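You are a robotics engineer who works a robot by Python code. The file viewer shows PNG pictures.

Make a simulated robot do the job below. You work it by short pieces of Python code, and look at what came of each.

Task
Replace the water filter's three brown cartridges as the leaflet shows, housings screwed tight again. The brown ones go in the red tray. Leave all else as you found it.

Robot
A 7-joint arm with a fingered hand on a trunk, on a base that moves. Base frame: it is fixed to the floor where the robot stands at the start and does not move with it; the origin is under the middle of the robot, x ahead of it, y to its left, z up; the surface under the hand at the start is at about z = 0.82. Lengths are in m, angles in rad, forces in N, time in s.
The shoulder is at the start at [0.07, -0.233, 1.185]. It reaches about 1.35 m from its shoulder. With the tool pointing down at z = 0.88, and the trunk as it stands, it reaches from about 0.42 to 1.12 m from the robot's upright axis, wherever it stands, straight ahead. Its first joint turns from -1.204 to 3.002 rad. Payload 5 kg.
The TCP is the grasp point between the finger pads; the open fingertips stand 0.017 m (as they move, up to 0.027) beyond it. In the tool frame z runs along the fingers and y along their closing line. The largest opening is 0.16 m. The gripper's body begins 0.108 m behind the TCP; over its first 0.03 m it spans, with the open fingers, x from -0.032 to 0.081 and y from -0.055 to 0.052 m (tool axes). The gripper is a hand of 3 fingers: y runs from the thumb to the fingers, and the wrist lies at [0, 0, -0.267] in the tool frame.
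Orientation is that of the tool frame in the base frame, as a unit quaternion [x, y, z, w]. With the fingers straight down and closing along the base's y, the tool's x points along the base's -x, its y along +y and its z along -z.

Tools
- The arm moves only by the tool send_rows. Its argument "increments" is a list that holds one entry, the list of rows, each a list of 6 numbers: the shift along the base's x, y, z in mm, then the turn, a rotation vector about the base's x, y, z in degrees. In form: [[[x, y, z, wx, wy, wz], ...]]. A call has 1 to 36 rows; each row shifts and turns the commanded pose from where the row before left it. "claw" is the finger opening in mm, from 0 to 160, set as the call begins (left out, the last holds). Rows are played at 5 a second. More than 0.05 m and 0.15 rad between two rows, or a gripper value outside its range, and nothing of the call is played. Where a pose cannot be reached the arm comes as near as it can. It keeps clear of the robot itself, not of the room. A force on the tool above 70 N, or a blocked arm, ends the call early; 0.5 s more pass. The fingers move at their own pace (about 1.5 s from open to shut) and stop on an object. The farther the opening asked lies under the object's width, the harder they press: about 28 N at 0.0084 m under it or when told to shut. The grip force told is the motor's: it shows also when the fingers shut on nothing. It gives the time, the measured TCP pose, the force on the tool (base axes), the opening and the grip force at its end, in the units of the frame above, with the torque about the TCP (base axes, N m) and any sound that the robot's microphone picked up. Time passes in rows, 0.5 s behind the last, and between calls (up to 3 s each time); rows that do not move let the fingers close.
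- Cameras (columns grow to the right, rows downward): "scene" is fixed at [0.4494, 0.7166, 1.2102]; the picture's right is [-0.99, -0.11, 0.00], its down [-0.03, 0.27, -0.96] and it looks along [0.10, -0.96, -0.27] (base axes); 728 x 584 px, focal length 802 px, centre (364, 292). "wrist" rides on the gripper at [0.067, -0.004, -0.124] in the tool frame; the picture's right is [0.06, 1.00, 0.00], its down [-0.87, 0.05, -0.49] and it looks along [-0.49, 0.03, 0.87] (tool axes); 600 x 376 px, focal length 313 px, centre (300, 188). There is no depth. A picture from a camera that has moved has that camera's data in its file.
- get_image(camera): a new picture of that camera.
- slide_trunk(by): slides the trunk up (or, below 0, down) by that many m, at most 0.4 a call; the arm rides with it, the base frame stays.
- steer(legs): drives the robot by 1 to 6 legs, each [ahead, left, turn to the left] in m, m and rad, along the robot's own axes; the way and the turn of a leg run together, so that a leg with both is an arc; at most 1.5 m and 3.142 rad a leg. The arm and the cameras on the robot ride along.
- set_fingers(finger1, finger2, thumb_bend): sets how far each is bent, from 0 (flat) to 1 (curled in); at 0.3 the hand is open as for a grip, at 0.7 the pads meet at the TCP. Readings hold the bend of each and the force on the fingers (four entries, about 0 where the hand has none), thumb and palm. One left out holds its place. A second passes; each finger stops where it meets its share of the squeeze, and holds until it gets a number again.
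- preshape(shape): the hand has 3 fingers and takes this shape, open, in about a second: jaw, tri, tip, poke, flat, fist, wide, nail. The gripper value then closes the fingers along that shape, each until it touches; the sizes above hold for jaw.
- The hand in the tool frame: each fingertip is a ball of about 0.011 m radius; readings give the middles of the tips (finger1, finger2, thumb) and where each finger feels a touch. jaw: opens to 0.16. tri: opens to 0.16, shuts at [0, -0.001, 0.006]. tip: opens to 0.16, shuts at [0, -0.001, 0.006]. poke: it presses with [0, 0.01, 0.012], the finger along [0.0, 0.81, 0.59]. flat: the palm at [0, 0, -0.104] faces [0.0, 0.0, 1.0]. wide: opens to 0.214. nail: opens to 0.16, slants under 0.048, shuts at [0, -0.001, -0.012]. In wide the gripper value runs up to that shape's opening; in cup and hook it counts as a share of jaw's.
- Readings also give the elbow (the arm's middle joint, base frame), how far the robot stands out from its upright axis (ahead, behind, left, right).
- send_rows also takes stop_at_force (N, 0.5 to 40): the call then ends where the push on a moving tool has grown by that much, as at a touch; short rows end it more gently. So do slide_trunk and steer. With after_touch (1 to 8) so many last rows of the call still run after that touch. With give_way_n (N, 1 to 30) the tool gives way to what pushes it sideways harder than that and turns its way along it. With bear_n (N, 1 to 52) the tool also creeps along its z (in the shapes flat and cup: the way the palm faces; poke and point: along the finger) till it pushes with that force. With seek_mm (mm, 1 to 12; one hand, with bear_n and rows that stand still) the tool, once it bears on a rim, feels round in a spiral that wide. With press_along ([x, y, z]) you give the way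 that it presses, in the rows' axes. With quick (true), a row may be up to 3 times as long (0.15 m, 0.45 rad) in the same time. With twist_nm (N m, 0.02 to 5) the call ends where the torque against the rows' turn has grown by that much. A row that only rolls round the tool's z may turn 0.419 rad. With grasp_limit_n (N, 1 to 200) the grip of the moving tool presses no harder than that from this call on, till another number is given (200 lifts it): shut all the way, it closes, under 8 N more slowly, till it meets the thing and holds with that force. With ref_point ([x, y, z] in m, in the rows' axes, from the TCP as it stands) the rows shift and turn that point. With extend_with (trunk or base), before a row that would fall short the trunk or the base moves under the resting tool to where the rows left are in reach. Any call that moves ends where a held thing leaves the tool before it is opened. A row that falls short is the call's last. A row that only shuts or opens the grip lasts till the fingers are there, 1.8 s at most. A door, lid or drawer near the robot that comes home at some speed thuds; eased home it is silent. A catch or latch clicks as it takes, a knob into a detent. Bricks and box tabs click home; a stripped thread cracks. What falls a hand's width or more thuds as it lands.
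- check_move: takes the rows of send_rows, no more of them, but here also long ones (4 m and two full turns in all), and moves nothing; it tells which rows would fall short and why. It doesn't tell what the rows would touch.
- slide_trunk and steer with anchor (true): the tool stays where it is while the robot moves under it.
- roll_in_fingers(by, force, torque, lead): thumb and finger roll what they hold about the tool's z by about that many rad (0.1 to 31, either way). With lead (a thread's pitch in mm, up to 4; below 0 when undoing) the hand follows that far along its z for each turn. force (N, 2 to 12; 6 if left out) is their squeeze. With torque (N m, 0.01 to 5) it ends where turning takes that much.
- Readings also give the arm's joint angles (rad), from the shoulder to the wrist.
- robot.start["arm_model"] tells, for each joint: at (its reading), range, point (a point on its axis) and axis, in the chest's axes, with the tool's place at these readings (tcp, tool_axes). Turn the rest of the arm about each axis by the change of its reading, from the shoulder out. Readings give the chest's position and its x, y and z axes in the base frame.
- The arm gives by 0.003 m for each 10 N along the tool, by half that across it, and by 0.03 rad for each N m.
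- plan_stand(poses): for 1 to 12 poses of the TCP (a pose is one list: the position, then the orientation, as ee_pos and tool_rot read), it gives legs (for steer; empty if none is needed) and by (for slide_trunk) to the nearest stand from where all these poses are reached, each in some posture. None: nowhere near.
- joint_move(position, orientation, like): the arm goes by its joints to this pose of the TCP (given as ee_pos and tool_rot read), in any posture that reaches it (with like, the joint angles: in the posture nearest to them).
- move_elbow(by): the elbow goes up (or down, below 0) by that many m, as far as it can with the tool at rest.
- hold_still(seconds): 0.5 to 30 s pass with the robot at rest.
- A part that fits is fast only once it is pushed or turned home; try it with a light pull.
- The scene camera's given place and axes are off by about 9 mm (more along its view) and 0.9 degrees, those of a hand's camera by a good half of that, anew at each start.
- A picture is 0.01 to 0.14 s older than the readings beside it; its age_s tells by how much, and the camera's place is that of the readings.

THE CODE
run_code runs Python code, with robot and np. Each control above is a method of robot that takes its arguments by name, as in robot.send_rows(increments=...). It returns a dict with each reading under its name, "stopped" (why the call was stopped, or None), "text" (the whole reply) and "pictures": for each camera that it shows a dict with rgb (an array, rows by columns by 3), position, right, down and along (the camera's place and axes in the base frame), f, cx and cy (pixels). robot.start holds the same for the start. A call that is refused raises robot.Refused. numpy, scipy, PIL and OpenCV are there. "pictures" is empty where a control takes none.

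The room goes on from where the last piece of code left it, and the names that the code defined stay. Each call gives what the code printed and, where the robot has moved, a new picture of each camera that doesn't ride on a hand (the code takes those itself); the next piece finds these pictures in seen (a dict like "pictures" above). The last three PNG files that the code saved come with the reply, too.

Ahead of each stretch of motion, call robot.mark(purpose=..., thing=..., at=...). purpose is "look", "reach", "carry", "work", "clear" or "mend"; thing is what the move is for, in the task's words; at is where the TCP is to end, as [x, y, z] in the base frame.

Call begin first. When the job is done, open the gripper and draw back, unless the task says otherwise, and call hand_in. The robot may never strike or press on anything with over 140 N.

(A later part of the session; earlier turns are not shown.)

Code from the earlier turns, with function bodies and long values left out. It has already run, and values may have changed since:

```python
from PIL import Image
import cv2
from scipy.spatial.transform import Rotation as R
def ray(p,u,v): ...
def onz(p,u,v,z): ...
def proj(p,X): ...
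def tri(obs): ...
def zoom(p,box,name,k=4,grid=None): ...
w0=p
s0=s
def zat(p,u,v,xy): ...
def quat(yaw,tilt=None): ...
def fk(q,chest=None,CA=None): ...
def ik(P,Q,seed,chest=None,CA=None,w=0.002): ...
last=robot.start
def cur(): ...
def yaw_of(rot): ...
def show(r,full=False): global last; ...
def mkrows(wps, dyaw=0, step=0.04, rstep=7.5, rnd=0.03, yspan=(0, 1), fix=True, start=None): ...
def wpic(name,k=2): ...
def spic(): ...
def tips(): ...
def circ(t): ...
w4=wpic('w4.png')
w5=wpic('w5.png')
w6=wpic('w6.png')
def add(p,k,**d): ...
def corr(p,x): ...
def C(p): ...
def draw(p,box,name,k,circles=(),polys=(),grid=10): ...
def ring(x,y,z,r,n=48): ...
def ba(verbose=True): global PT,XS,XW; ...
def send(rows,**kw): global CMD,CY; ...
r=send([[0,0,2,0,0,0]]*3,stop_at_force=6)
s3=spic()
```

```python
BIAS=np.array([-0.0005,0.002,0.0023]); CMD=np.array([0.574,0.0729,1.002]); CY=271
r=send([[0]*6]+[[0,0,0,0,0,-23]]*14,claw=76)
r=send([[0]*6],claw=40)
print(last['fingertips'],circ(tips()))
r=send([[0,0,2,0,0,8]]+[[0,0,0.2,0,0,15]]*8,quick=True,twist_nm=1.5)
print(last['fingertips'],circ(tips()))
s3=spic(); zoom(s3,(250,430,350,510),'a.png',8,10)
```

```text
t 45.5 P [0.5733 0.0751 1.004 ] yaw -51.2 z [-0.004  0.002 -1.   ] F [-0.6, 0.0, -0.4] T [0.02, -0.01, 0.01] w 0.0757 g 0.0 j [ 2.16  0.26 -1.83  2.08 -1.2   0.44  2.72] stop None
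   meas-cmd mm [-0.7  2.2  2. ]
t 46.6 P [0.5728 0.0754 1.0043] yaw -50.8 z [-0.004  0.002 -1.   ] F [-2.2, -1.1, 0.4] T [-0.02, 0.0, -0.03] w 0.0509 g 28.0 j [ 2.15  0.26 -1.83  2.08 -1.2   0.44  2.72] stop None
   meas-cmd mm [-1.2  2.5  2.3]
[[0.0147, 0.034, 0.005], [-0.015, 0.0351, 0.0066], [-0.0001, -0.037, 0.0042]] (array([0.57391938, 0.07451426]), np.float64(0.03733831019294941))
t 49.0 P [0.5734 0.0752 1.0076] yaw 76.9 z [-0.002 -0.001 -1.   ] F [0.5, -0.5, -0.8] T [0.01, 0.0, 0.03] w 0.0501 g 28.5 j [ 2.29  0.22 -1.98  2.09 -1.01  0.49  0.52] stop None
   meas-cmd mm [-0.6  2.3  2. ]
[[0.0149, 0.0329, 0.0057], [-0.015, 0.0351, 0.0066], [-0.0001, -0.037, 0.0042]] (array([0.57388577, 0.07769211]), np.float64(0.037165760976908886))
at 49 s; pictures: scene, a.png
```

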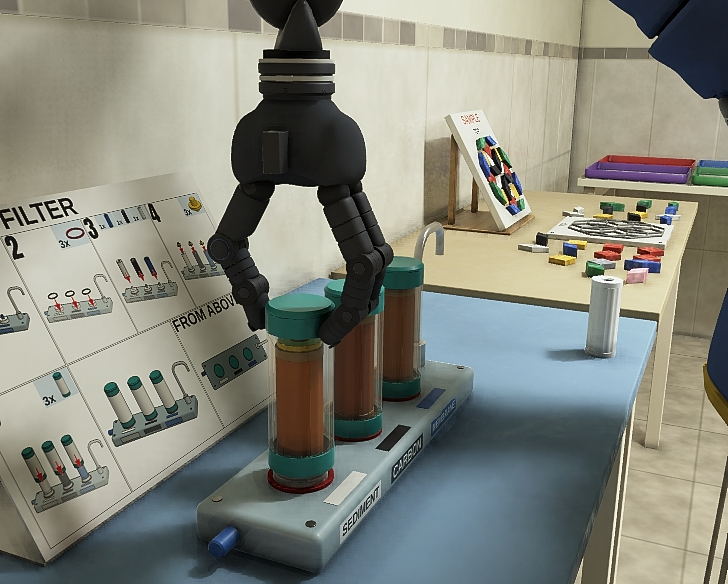

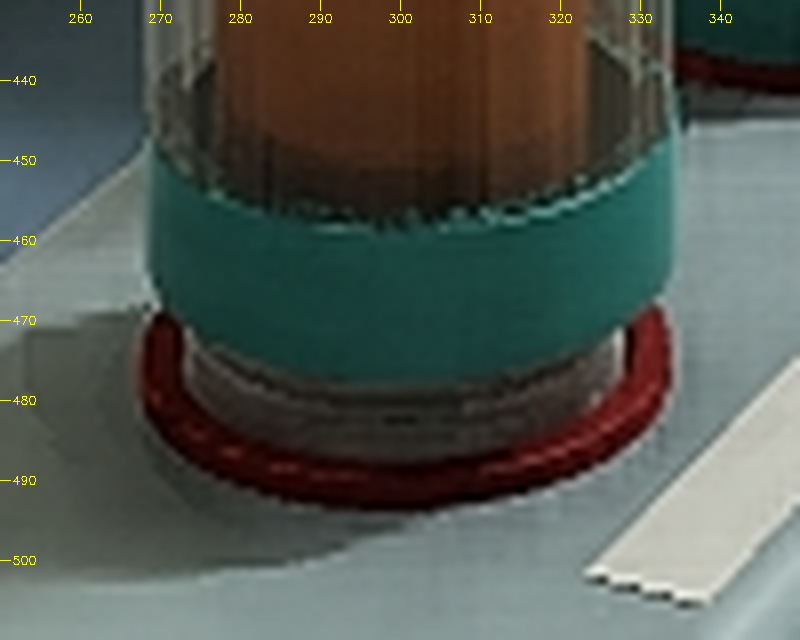

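```python
ZT=0.8275
c=C(w4)
print('tray w4',onz(c,313,298,ZT),onz(c,314,328,0.87),onz(c,395,283,ZT))
c=C(w0)
print('tray w0',onz(c,447,65,ZT),onz(c,600,140,ZT),onz(c,477,2,ZT),'rim',onz(c,467,69,0.87),onz(c,600,125,0.87),onz(c,508,0,0.87))
print('tri rim corner',tri([(C(w0),467,69),(C(w4),315,328)]))
c=C(w5)
print('tray w5',onz(c,2,35,ZT),onz(c,53,215,ZT))
print('edge',onz(c,160,266,ZT),onz(c,395,292,ZT),onz(C(w6),26,10,ZT),onz(C(w6),28,220,ZT),onz(C(w4),578,5,ZT),onz(C(w4),547,210,ZT),onz(C(s0),657,321,ZT))
print('blue',onz(C(w0),437,141,ZT),onz(C(w4),261.5,326,ZT))
print('white',onz(C(s0),600,352,ZT))
for spot in ([0.49,0.235],[0.44,0.14],[0.41,0.05],[0.40,0.22],[0.67,0.25]):
    P=cur()[0]
    print(spot,robot.check_move(increments=[[[0,0,155,0,0,0],[(spot[0]-P[0])*1000,(spot[1]-P[1])*1000,0,0,0,0],[0,0,-200,0,0,0]]])['text'].split('\n')[0])
```

```text
tray w4 [0.69629823 0.30575911 0.8275    ] [0.69800404 0.30840202 0.87      ] [0.59348173 0.33641101 0.8275    ]
tray w0 [0.70088065 0.3083453  0.8275    ] [0.7784703 0.5294708 0.8275   ] [0.63808645 0.32186381 0.8275    ] rim [0.69866473 0.31097661 0.87      ] [0.74792962 0.47681257 0.87      ] [0.63705863 0.3296166  0.87      ]
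tri rim corner (array([0.69898083, 0.31254949, 0.86698291]), [array([ 0.1, -0. ]), array([-0.1, -0. ])])
tray w5 [0.66487333 0.31154762 0.8275    ] [0.48997819 0.37015523 0.8275    ]
edge [0.39754107 0.28054    0.8275    ] [ 0.30476072 -0.00574645  0.8275    ] [0.34708193 0.12392141 0.8275    ] [ 0.27693886 -0.08883251  0.8275    ] [0.34900993 0.12878417 0.8275    ] [0.40777652 0.32006214 0.8275    ] [ 0.1190196  -0.54956228  0.8275    ]
blue [0.7921212  0.32184842 0.8275    ] [0.78669961 0.3166866  0.8275    ]
white [ 0.23439821 -0.38749043  0.8275    ]
[0.49, 0.235] every row is in reach
[0.44, 0.14] every row is in reach
[0.41, 0.05] every row is in reach
[0.4, 0.22] every row is in reach
[0.67, 0.25] every row is in reach
at 49 s; pictures: scene
```

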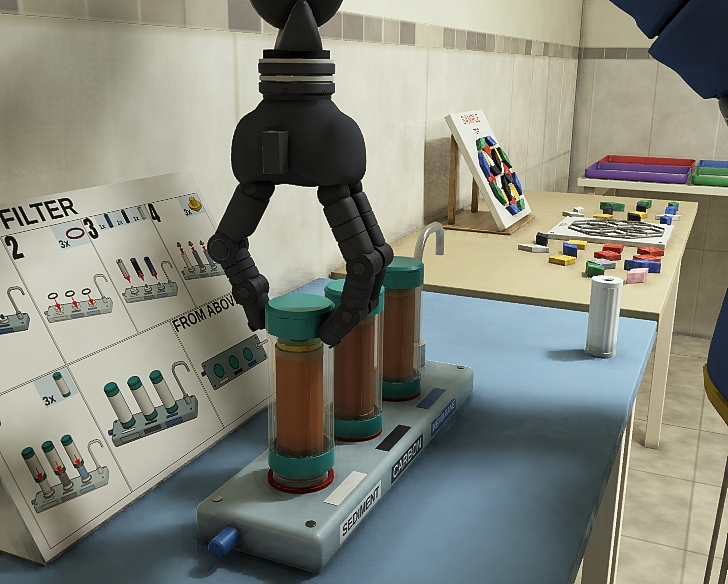

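```python
def path(wps,dyaw=0,**kw):
    # waypoints are true TCP places; rows are made from the tracked command
    return mkrows([np.array(w)-BIAS for w in wps],dyaw=dyaw,start=CMD,**kw)
robot.mark(purpose='carry',thing='sediment housing',at=[0.46,0.245,0.963])
r=send([[0.4,0,5,0,0,0],[0.2,0,12,0,0,0]]+[[0,0,22,0,0,0]]*6+[[0,0,8,0,0,0]])
s4=spic(); zoom(s4,(240,270,360,510),'a.png',6,10)
w7=wpic('w7.png')
```

```text
t 51.2 P [0.5736 0.075  1.1647] yaw 76.9 z [-0.001  0.002 -1.   ] F [-0.5, -0.3, -0.7] T [0.02, 0.0, -0.01] w 0.0499 g 28.9 j [ 2.47  0.25 -1.91  1.98 -1.12  0.76  0.41] stop None
   meas-cmd mm [-1.   2.1  2.1]
at 51 s; pictures: scene, a.png, w7.png
```

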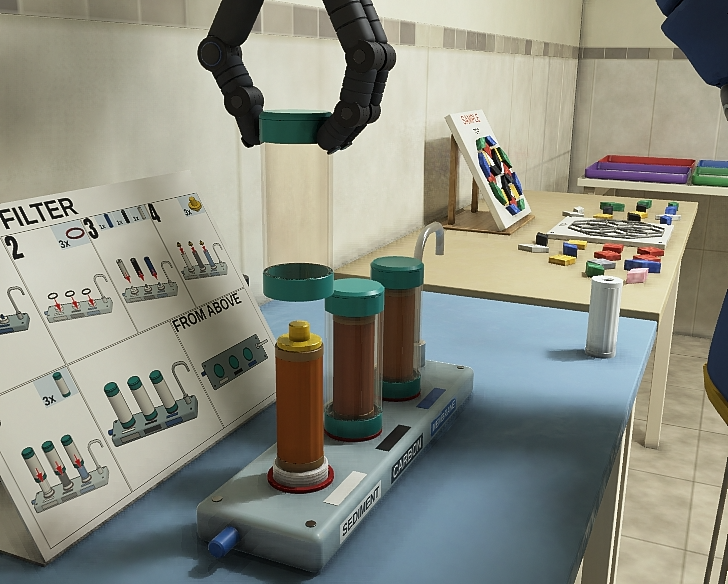

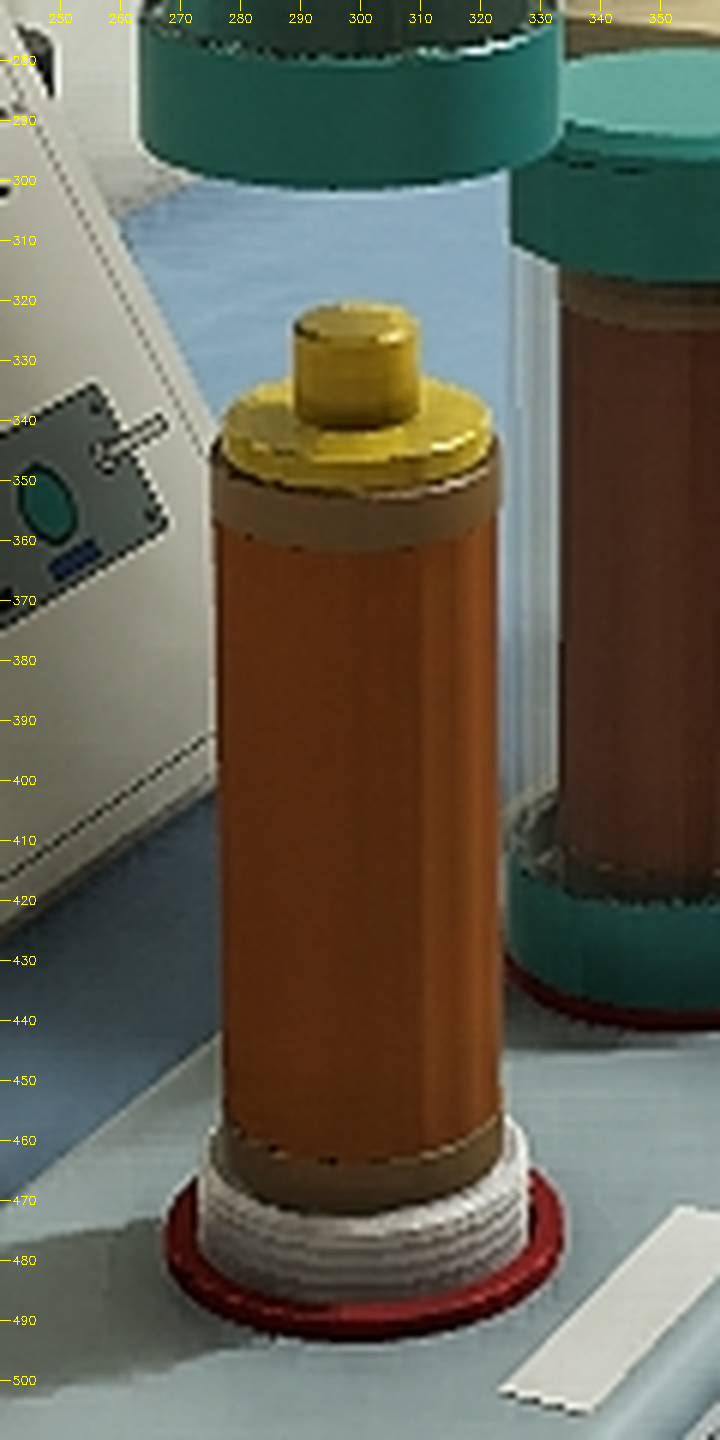

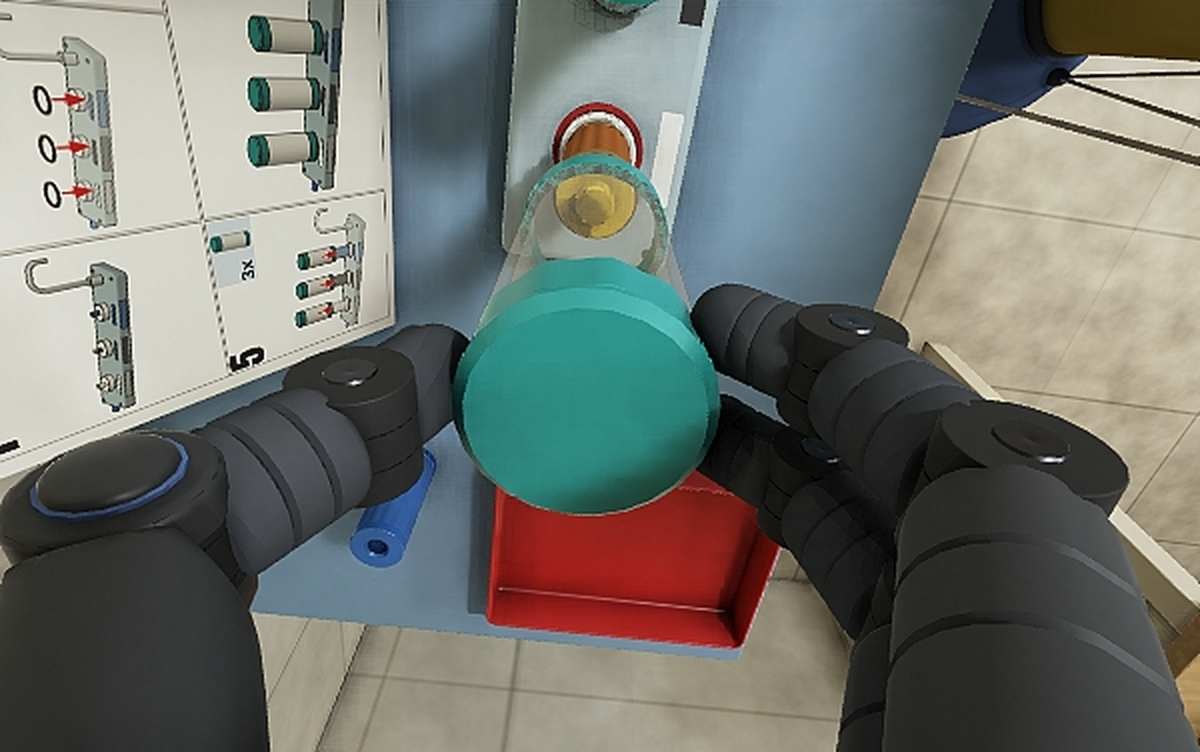

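```python
S1=np.array([0.46,0.245])
r=send(path([[S1[0],S1[1],1.13],[S1[0],S1[1],0.970]],dyaw=-75,step=0.04,rnd=0.06,yspan=(0,0.85)))
r=send([[0,0,-3,0,0,0]]*6,stop_at_force=3)
w8=wpic('w8.png')
```

```text
t 54.3 P [0.4593 0.2449 0.9706] yaw 2.1 z [-0.004 -0.004 -1.   ] F [-0.7, 0.2, -0.3] T [-0.01, -0.04, 0.02] w 0.0499 g 27.8 j [ 2.15 -0.08 -1.74  2.03 -1.11  0.42  2.12] stop None
   meas-cmd mm [-1.2  1.9  2.9]
t 56.1 P [0.4602 0.244  0.9561] yaw 2.1 z [-0.004 -0.002 -1.   ] F [0.2, -0.9, 0.5] T [-0.01, -0.01, -0.01] w 0.0501 g 28.3 j [ 2.13 -0.09 -1.76  2.03 -1.11  0.4   2.12] stop stopped in row 6: the force on the tool changed by as much as was asked; the commanded pose now lies on the row's line, as far along as the tool got
at 56 s; pictures: scene, w8.png
```

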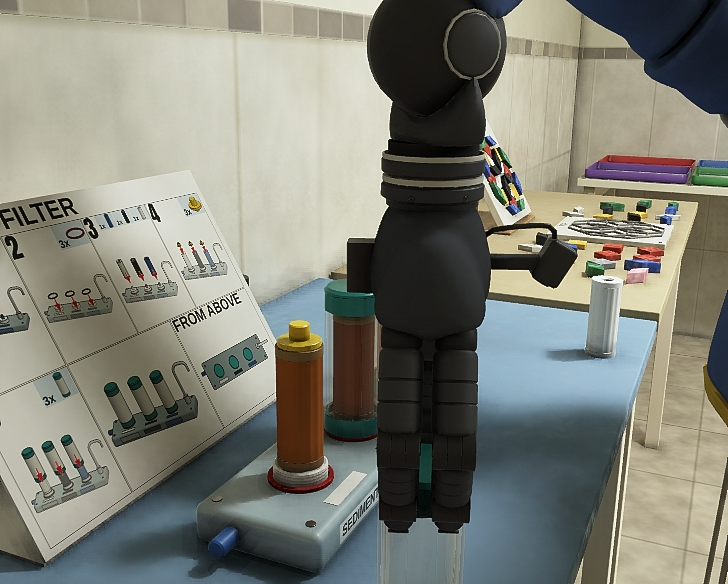

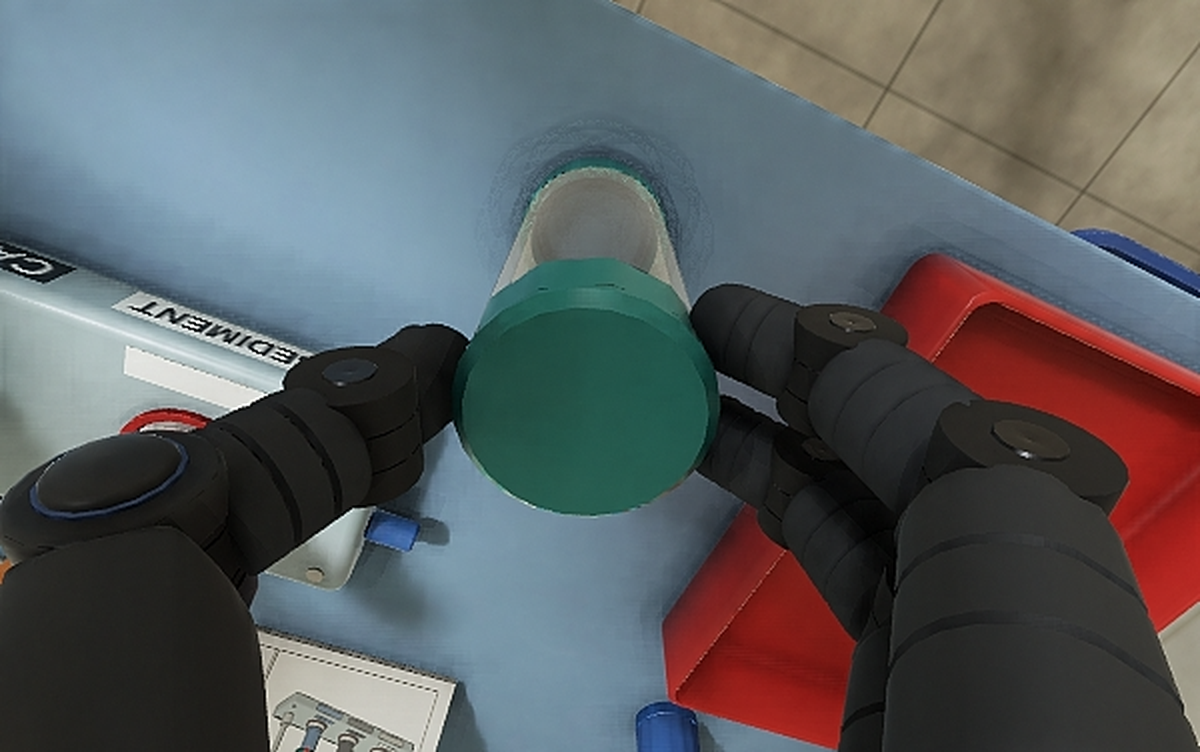

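```python
ZT=0.822
HS={1:(circ(tips())[0],cur()[0][2])}; print(HS)
H1=np.array([0.5737,0.0755]);H2=np.array([0.5397,-0.0287]);H3=np.array([0.5057,-0.1329])
robot.mark(purpose='clear',thing='sediment housing',at=[0.46,0.245,1.01])
r=send([[0]*6,[0,0,12,0,0,0],[0,0,30,0,0,0]],claw=78)
robot.mark(purpose='reach',thing='carbon housing',at=[H2[0],H2[1],0.994])
r=send(path([[0.46,0.245,1.055],[H2[0],H2[1],1.055],[H2[0],H2[1],0.994]],dyaw=-54,step=0.04,rnd=0.025,yspan=(0,0.8)))
w9=wpic('w9.png')
r=send([[0]*6],claw=40)
print(last['fingertips'],circ(tips()))
```

```text
{1: (array([0.46265874, 0.24467075]), np.float64(0.9561))}
t 58.9 P [0.4598 0.2445 0.9978] yaw 2.2 z [-0.004  0.002 -1.   ] F [-0.8, -0.3, 0.1] T [-0.01, 0.0, 0.02] w 0.0775 g 0.2 j [ 2.17 -0.06 -1.71  2.02 -1.14  0.46  2.11] stop None
   meas-cmd mm [-0.9  2.5  2. ]
t 62.2 P [ 0.5377 -0.0294  0.9945] yaw -51.8 z [ 0.  0. -1.] F [0.3, 0.0, -0.6] T [0.01, 0.02, -0.03] w 0.0774 g 0.0 j [ 2.18  0.44 -1.86  2.27 -1.2   0.41  2.73] stop None
   meas-cmd mm [-2.5  1.3  2.8]
t 63.5 P [ 0.5382 -0.0292  0.994 ] yaw -51.8 z [ 0.002 -0.001 -1.   ] F [-2.7, -1.5, -0.8] T [0.03, 0.01, -0.02] w 0.0502 g 28.3 j [ 2.18  0.44 -1.86  2.27 -1.2   0.41  2.73] stop None
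   meas-cmd mm [-2.   1.5  2.3]
[[0.0154, 0.0341, 0.0059], [-0.0156, 0.0347, 0.0062], [0.0002, -0.0367, 0.0044]] (array([ 0.5390992, -0.0294684]), np.float64(0.0372497805397711))
at 64 s; pictures: scene, w9.png
```

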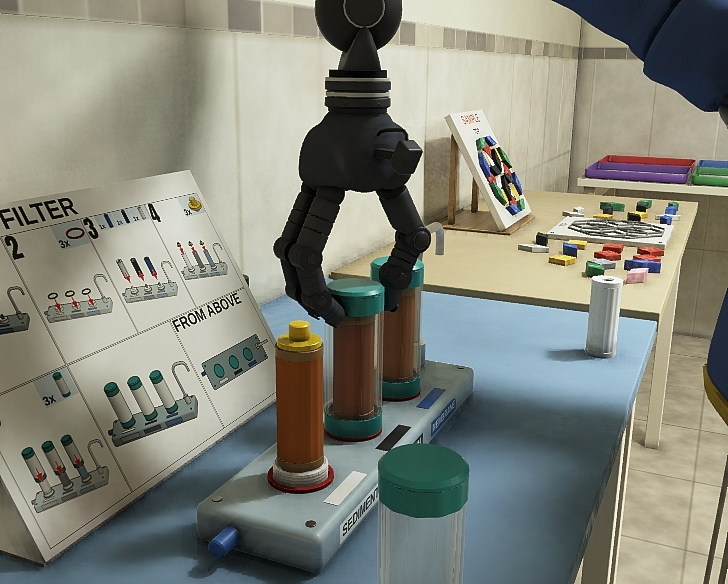

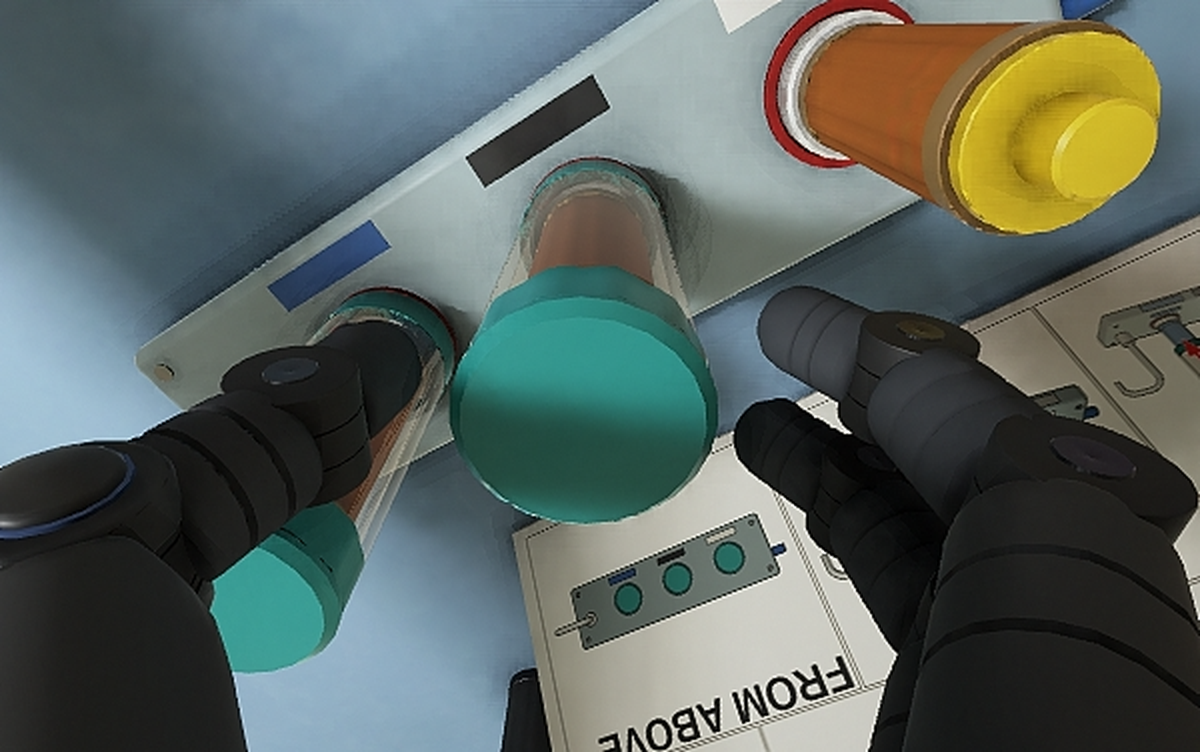

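```python
def turn_rows(deg,dz,first_dz=0,rate=18):
    n=int(np.ceil(abs(deg)/rate))+1
    w=np.r_[0.4,np.ones(n-2),0.6]; w=w/w.sum()
    rows=np.zeros((n,6));rows[:,5]=w*deg;rows[:,2]=w*dz;rows[0,2]+=first_dz
    return rows
def rewind(deg,claw=76):
    n=int(np.ceil(abs(deg)/23.5))
    return send([[0]*6]+[[0,0,0,0,0,deg/n]]*n,claw=claw)
def grip(claw=40,**kw):
    r=send([[0]*6],claw=claw,**kw); print('   tips',last['fingertips'],circ(tips())); return r
robot.mark(purpose='work',thing='carbon housing',at=[H2[0],H2[1],1.004])
r=send(turn_rows(328,2.8),quick=True,twist_nm=2.5); print(circ(tips()))
assert not r['stopped']
rewind(-335); grip()
r=send(turn_rows(335,2.9),quick=True,twist_nm=2.5); print(circ(tips()))
assert not r['stopped']
rewind(-335); grip()
r=send(turn_rows(335,2.9,1.8),quick=True,twist_nm=2.5); print(circ(tips()))
s3=spic(); zoom(s3,(305,380,405,460),'a.png',8,10)
```

```text
t 67.9 P [ 0.539  -0.0276  0.9961] yaw -84.0 z [ 0.  0. -1.] F [-2.5, -2.1, 1.7] T [0.02, -0.03, -0.07] w 0.0497 g 28.2 j [ 2.38  0.37 -2.09  2.28 -0.95  0.44 -2.97] stop None
   meas-cmd mm [-1.2  3.1  1.6]
(array([ 0.53992909, -0.02926197]), np.float64(0.037501011826019996))
t 72.6 P [ 0.5383 -0.0277  0.9963] yaw -59.0 z [-0.001  0.003 -1.   ] F [0.2, -1.3, 0.0] T [0.02, 0.0, 0.01] w 0.0754 g 0.0 j [ 2.18  0.44 -1.85  2.27 -1.21  0.41  2.85] stop None
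   meas-cmd mm [-1.9  3.   1.8]
t 73.9 P [ 0.5388 -0.029   0.9954] yaw -58.8 z [-0.001  0.003 -1.   ] F [-2.5, -1.1, -0.1] T [-0.02, -0.02, -0.02] w 0.0505 g 27.6 j [ 2.18  0.44 -1.86  2.27 -1.21  0.41  2.85] stop None
   meas-cmd mm [-1.4  1.7  0.9]
   tips [[0.0149, 0.0322, 0.0054], [-0.015, 0.0343, 0.0055], [-0.0005, -0.0367, 0.0042]] (array([ 0.5399437 , -0.03108751]), np.float64(0.03664333813282513))
t 78.4 P [ 0.539  -0.0288  0.9983] yaw -83.8 z [ 0.001 -0.001 -1.   ] F [-3.6, 1.8, -5.3] T [0.07, -0.03, -0.04] w 0.0499 g 28.0 j [ 2.38  0.37 -2.09  2.28 -0.95  0.45 -2.97] stop None
   meas-cmd mm [-1.2  1.9  0.9]
(array([ 0.5402488 , -0.03178696]), np.float64(0.03683762344432569))
t 83.6 P [ 0.5392 -0.0269  1.0004] yaw -59.1 z [-0.002  0.004 -1.   ] F [0.0, -0.6, 0.4] T [0.01, 0.04, 0.01] w 0.0755 g 0.1 j [ 2.18  0.45 -1.85  2.27 -1.21  0.42  2.85] stop None
   meas-cmd mm [-1.   3.8  3. ]
t 84.7 P [ 0.5386 -0.0288  0.9991] yaw -58.8 z [-0.003  0.004 -1.   ] F [-3.2, -1.5, -0.8] T [-0.01, -0.03, 0.01] w 0.0503 g 27.8 j [ 2.18  0.45 -1.85  2.27 -1.21  0.42  2.85] stop None
   meas-cmd mm [-1.6  1.9  1.7]
   tips [[0.0149, 0.0336, 0.0047], [-0.0151, 0.0353, 0.0058], [-0.0004, -0.0357, 0.0048]] (array([ 0.54046796, -0.0299753 ]), np.float64(0.03672537154818276))
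t 89.3 P [ 0.5379 -0.029   1.0033] yaw -84.0 z [ 0.001 -0.001 -1.   ] F [-3.2, -2.5, -9.8] T [0.02, -0.09, -0.05] w 0.0491 g 28.4 j [ 2.39  0.37 -2.09  2.28 -0.95  0.46 -2.96] stop None
   meas-cmd mm [-2.3  1.7  1.2]
(array([ 0.53926256, -0.03234993]), np.float64(0.03682640081940073))
at 89 s; pictures: scene, a.png
```

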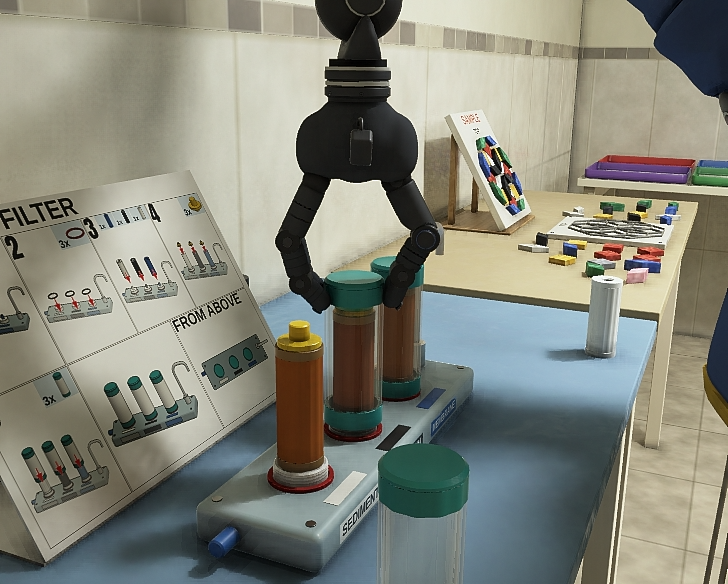

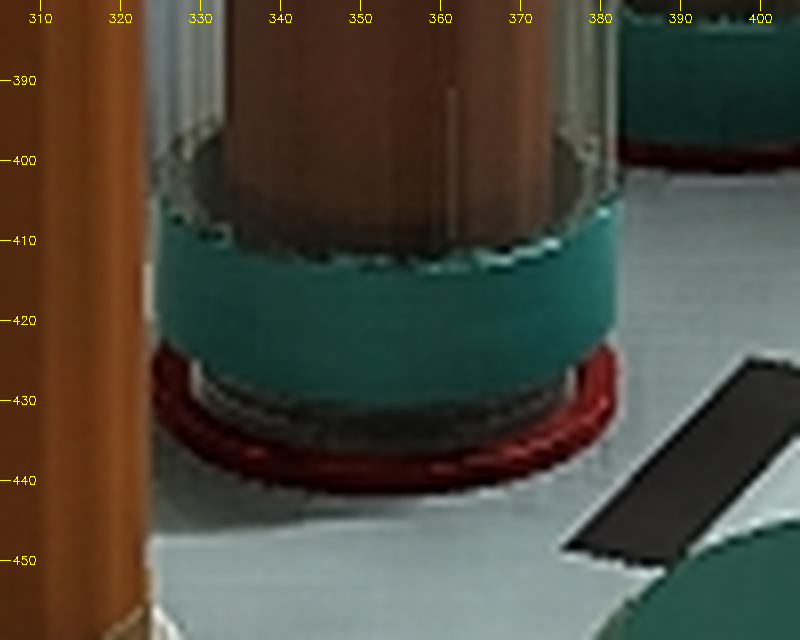

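```python
rewind(-325); grip()
r=send(turn_rows(125,1.6,1.8),quick=True,twist_nm=2.5); print(circ(tips()))
s3=spic(); zoom(s3,(305,380,405,460),'a.png',8,10)
```

```text
t 94.7 P [ 0.5387 -0.0276  1.0059] yaw -49.0 z [-0.003  0.003 -1.   ] F [-0.9, 0.4, 0.1] T [-0.04, 0.01, 0.01] w 0.0752 g 0.0 j [ 2.19  0.45 -1.85  2.26 -1.21  0.43  2.68] stop None
   meas-cmd mm [-1.5  3.1  3.8]
t 95.8 P [ 0.5374 -0.0279  1.0042] yaw -48.8 z [-0.005  0.004 -1.   ] F [-2.0, -4.7, -0.1] T [0.01, -0.03, 0.01] w 0.052 g 27.9 j [ 2.19  0.45 -1.85  2.26 -1.21  0.43  2.67] stop None
   meas-cmd mm [-2.8  2.8  2.1]
   tips [[0.015, 0.0324, 0.0051], [-0.0145, 0.0352, 0.0048], [0.0001, -0.0373, 0.0041]] (array([ 0.53918933, -0.03024885]), np.float64(0.03722743713461228))
t 97.9 P [ 0.5387 -0.0275  1.0081] yaw 76.4 z [-0.004 -0.001 -1.   ] F [-0.3, 0.2, -0.3] T [0.01, 0.02, 0.03] w 0.051 g 27.7 j [ 2.27  0.42 -1.93  2.26 -1.13  0.45  0.49] stop None
   meas-cmd mm [-1.5  3.2  2.6]
(array([ 0.53805423, -0.02426057]), np.float64(0.0367788579999732))
at 98 s; pictures: scene, a.png
```

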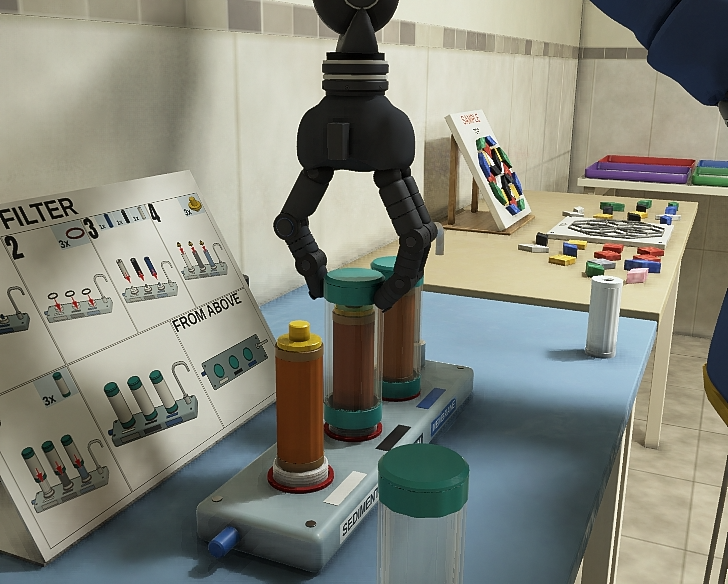

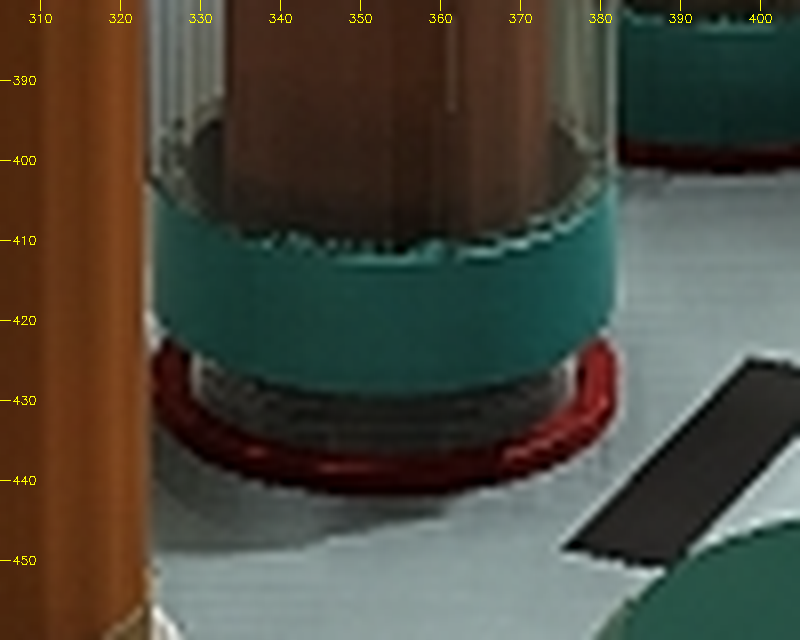

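```python
robot.mark(purpose='carry',thing='carbon housing',at=[0.44,0.14,0.957])
r=send([[0.3,-0.6,3,0,0,0]]*3,stop_at_force=6)
if not r['stopped']:
    r=send([[0,0,10,0,0,0]]+[[0,0,22,0,0,0]]*6+[[0,0,8,0,0,0]])
s5=spic(); zoom(s5,(305,220,405,450),'a.png',6,10)
w10=wpic('w10.png')
```

```text
t 98.9 P [ 0.5392 -0.0302  1.017 ] yaw 76.0 z [-0.002 -0.001 -1.   ] F [-0.5, 0.1, -0.6] T [-0.02, -0.02, 0.0] w 0.051 g 27.8 j [ 2.28  0.43 -1.92  2.26 -1.13  0.47  0.49] stop None
   meas-cmd mm [-1.9  2.3  2.5]
t 100.9 P [ 0.5403 -0.0305  1.1674] yaw 76.0 z [-0.002 -0.001 -1.   ] F [-0.1, 0.4, -0.8] T [0.01, 0.0, -0.03] w 0.051 g 27.7 j [ 2.47  0.45 -1.85  2.14 -1.23  0.74  0.38] stop None
   meas-cmd mm [-0.8  2.   2.9]
at 101 s; pictures: scene, a.png, w10.png
```

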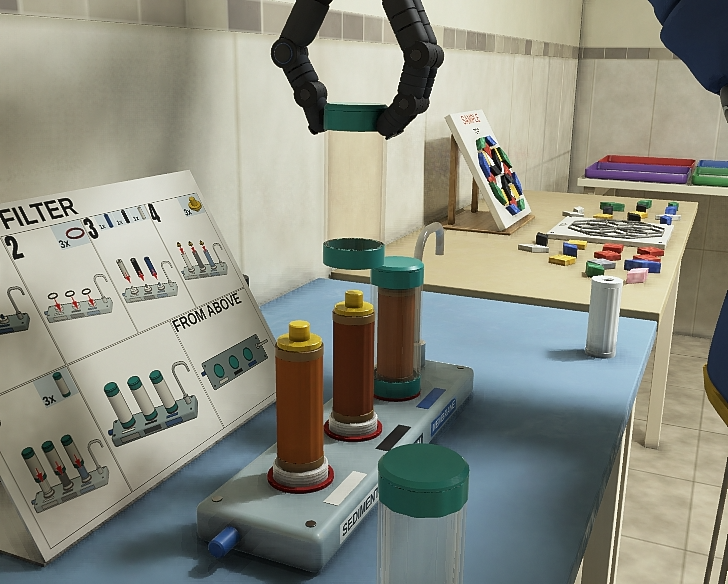

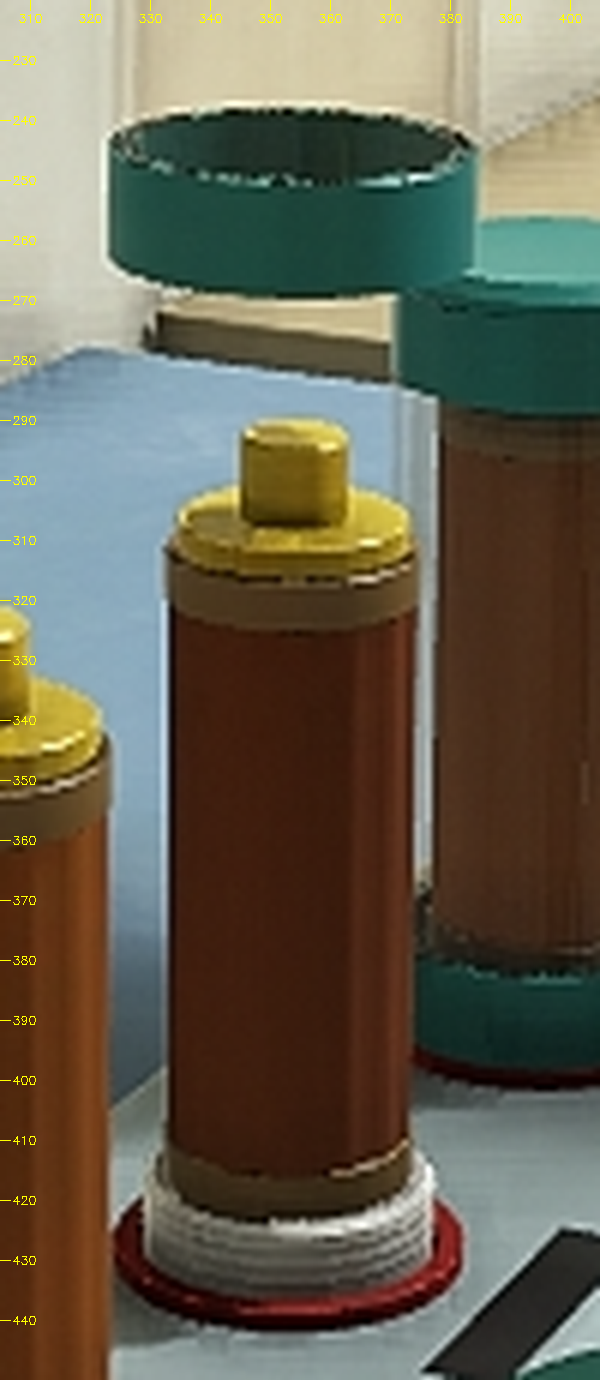

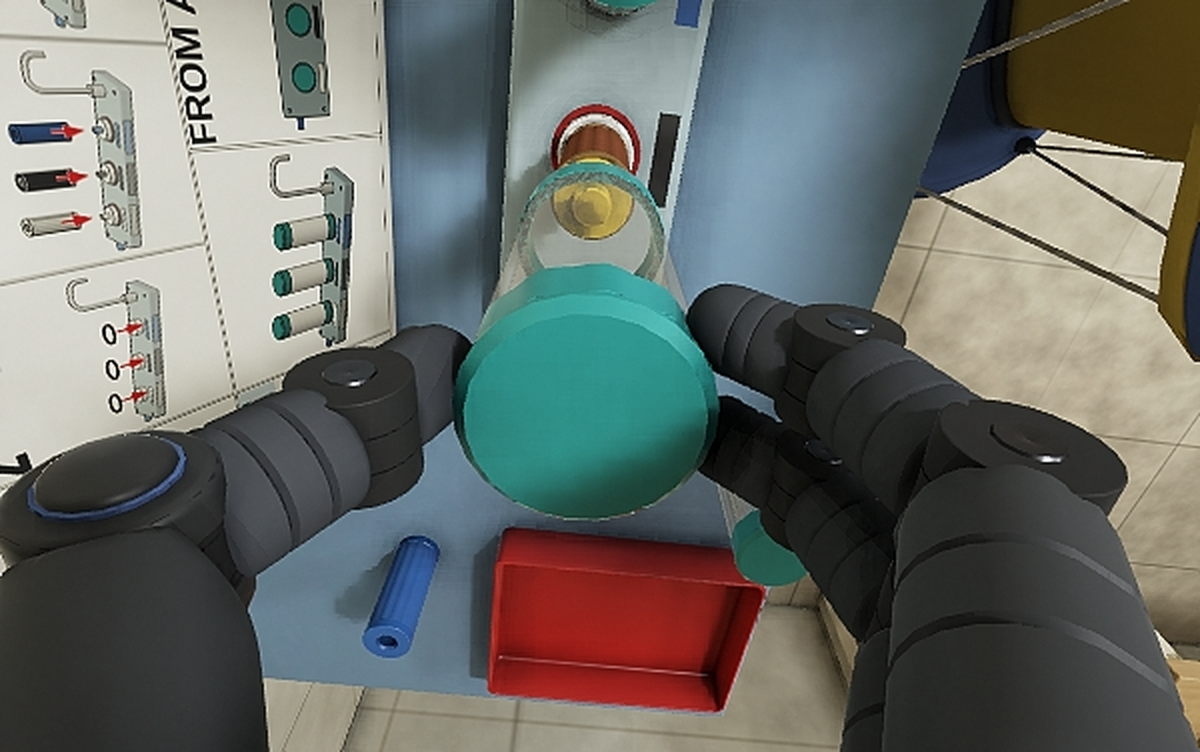

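```python
S2=np.array([0.44,0.14])
r=send(path([[S2[0],S2[1],1.14],[S2[0],S2[1],0.966]],dyaw=-66,step=0.04,rnd=0.05,yspan=(0,0.85)))
r=send([[0,0,-3,0,0,0]]*6,stop_at_force=3)
HS[2]=(circ(tips())[0],cur()[0][2]); print(HS)
c=C(s0)
fb=onz(c,418.5,364,0.8575); print('tap foot',fb)
# tap lies in the vertical plane of the row
u_=(H3-H1)/np.linalg.norm(H3-H1); n_=np.array([-u_[1],u_[0],0])
def onplane(p,u,v,X0,n):
    o,d=ray(p,u,v); return o+d*((np.array(X0)-o)@n)/(d@n)
for uv in [(418.5,364),(418,258),(423,236),(435,223),(440,240),(440,254)]:
    X=onplane(c,*uv,np.r_[H1,0],n_); print(uv,X.round(3),((X[:2]-H3)@u_).round(3))
zoom(s0,(380,210,480,380),'a.png',6,10)
```

```text
t 103.8 P [0.4384 0.1403 0.966 ] yaw 10.4 z [ 0.    -0.004 -1.   ] F [-0.4, 0.5, -2.2] T [-0.03, 0.0, -0.01] w 0.051 g 27.8 j [ 2.15  0.09 -1.74  2.25 -1.11  0.37  2.02] stop None
   meas-cmd mm [-2.1  2.3  2.3]
t 105.4 P [0.4383 0.141  0.9562] yaw 10.0 z [-0.004 -0.    -1.   ] F [-0.1, -0.2, 0.5] T [-0.02, 0.0, 0.01] w 0.051 g 27.6 j [ 2.13  0.08 -1.75  2.25 -1.11  0.35  2.02] stop stopped in row 5: the force on the tool changed by as much as was asked; the commanded pose now lies on the row's line, as far along as the tool got
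{1: (array([0.46265874, 0.24467075]), np.float64(0.9561)), 2: (array([0.44099373, 0.14286736]), np.float64(0.9562))}
tap foot [ 0.48320175 -0.22590507  0.8575    ]
(418.5, 364) [ 0.482 -0.204  0.866] 0.075
(418, 258) [ 0.486 -0.194  0.999] 0.064
(423, 236) [ 0.481 -0.208  1.022] 0.079
(435, 223) [ 0.469 -0.247  1.031] 0.12
(440, 240) [ 0.462 -0.266  1.006] 0.14
(440, 254) [ 0.462 -0.268  0.988] 0.142
at 105 s; pictures: scene, a.png
```

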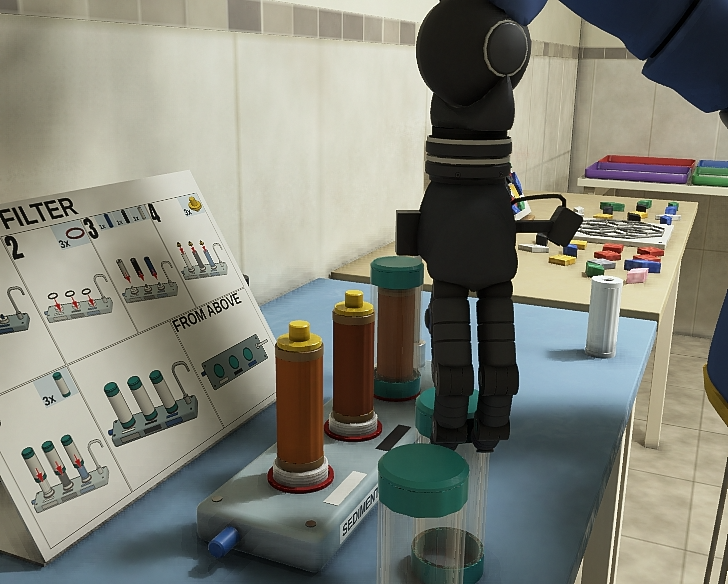

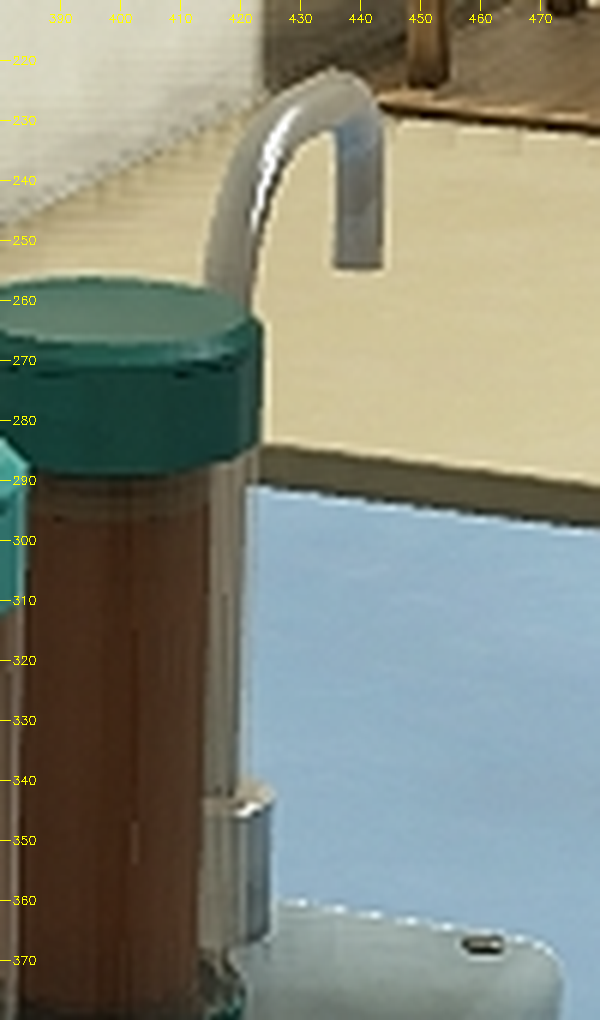

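```python
def camat(P,yaw):
    rot=R.from_quat(quat(yaw))
    p=dict(position=np.array(P)+rot.apply([0.067,-0.004,-0.124]),right=rot.apply([0.0624,0.998,0]),down=rot.apply([-0.87,0.054,-0.49]),along=rot.apply([-0.489,0.031,0.8717]),f=313.2,cx=300,cy=188)
    return p
a=np.array(Image.fromarray(w9['rgb']).resize((1200,752))).copy()
tap=[[0.481,-0.209,0.8575],[0.481,-0.209,1.0],[0.47,-0.245,1.035],[0.46,-0.275,0.99]]
for (P,yaw),col in zip([([H3[0],H3[1],1.06],-55),([H3[0],H3[1],1.10],-55),([0.475,-0.06,1.07],-55),([0.46,-0.10,1.08],-55),([0.45,-0.0,1.06],-45)],[(255,0,0),(0,255,0),(255,255,0),(255,0,255),(0,255,255)]):
    c=C(camat(P,yaw)); uv=np.array([proj(c,X)*2 for X in tap]).astype(np.int32); cv2.polylines(a,[uv],False,col,2); print(uv.tolist())
Image.fromarray(a).save('a.png')
zoom(w9,(270,245,400,330),'b.png',8,10)
```

```text
[[474, 272], [401, 413], [283, 529], [278, 482]]
[[486, 249], [428, 360], [331, 454], [318, 425]]
[[455, 383], [386, 551], [289, 657], [284, 596]]
[[513, 344], [471, 496], [380, 597], [360, 546]]
[[385, 447], [287, 636], [175, 735], [179, 657]]
at 105 s; pictures: a.png, b.png
```

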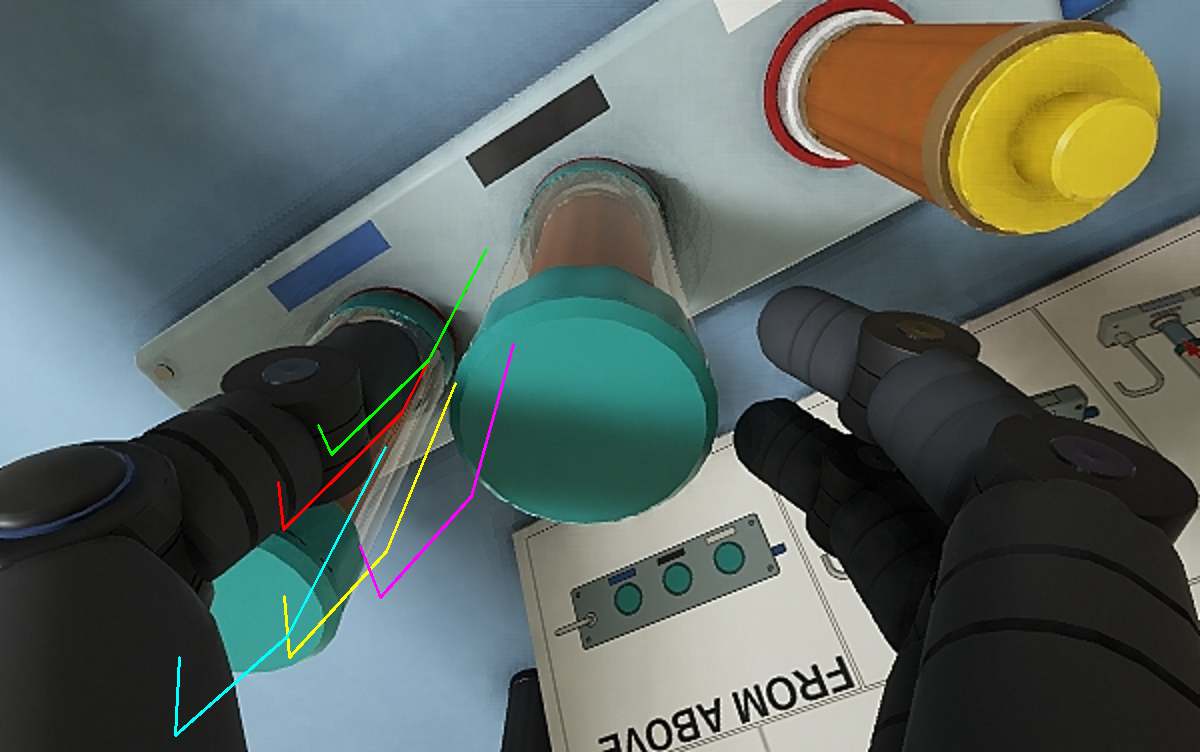

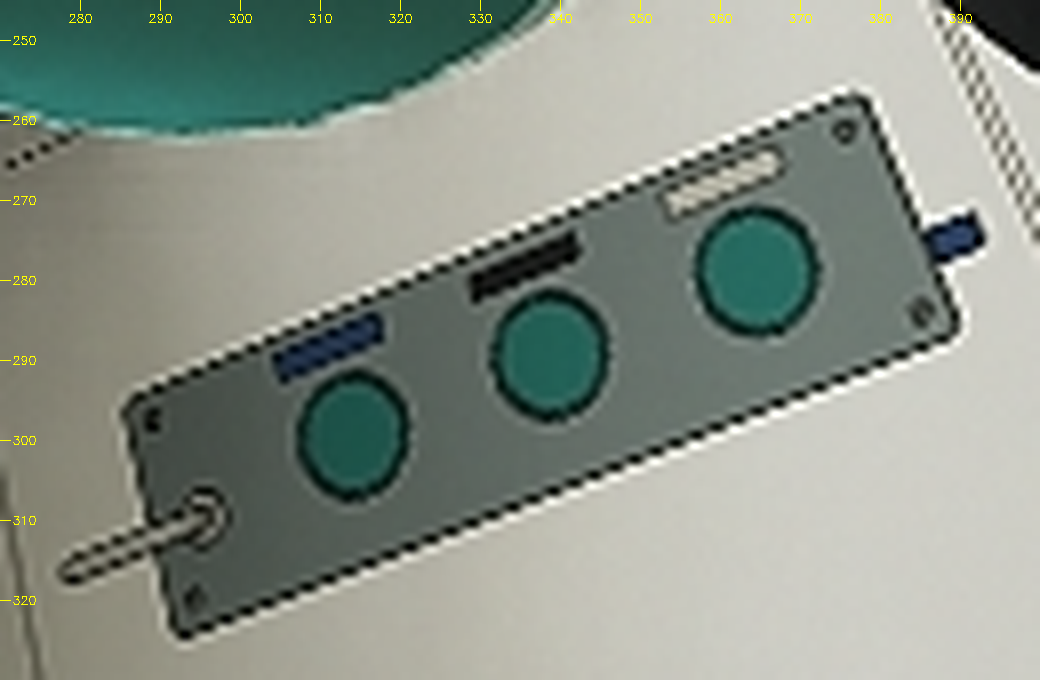

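```python
robot.mark(purpose='clear',thing='carbon housing',at=[0.44,0.14,1.0])
r=send([[0]*6,[0,0,12,0,0,0],[0,0,30,0,0,0]],claw=76)
robot.mark(purpose='reach',thing='membrane housing',at=[H3[0],H3[1],0.995])
r=send(path([[0.44,0.14,1.06],[0.49,-0.075,1.06]],dyaw=-52-(CY-360 if CY>180 else CY),step=0.04,rnd=0.03))
w11=wpic('w11.png'); print(CY)
```

```text
t 107.8 P [0.4395 0.1405 0.9993] yaw 10.0 z [-0.004 -0.    -1.   ] F [0.0, -0.6, 0.0] T [-0.01, 0.02, 0.0] w 0.0755 g 0.1 j [ 2.18  0.11 -1.7   2.24 -1.13  0.43  2.01] stop None
   meas-cmd mm [0.7 1.5 3.4]
t 110.2 P [ 0.4891 -0.0752  1.0606] yaw -51.8 z [-0.002  0.001 -1.   ] F [0.1, 0.5, -0.1] T [-0.04, -0.01, -0.02] w 0.0755 g 0.1 j [ 2.31  0.56 -1.8   2.38 -1.23  0.56  2.75] stop None
   meas-cmd mm [-1.4  1.8  2.9]
-51.99979791632221
at 110 s; pictures: scene, w11.png
```

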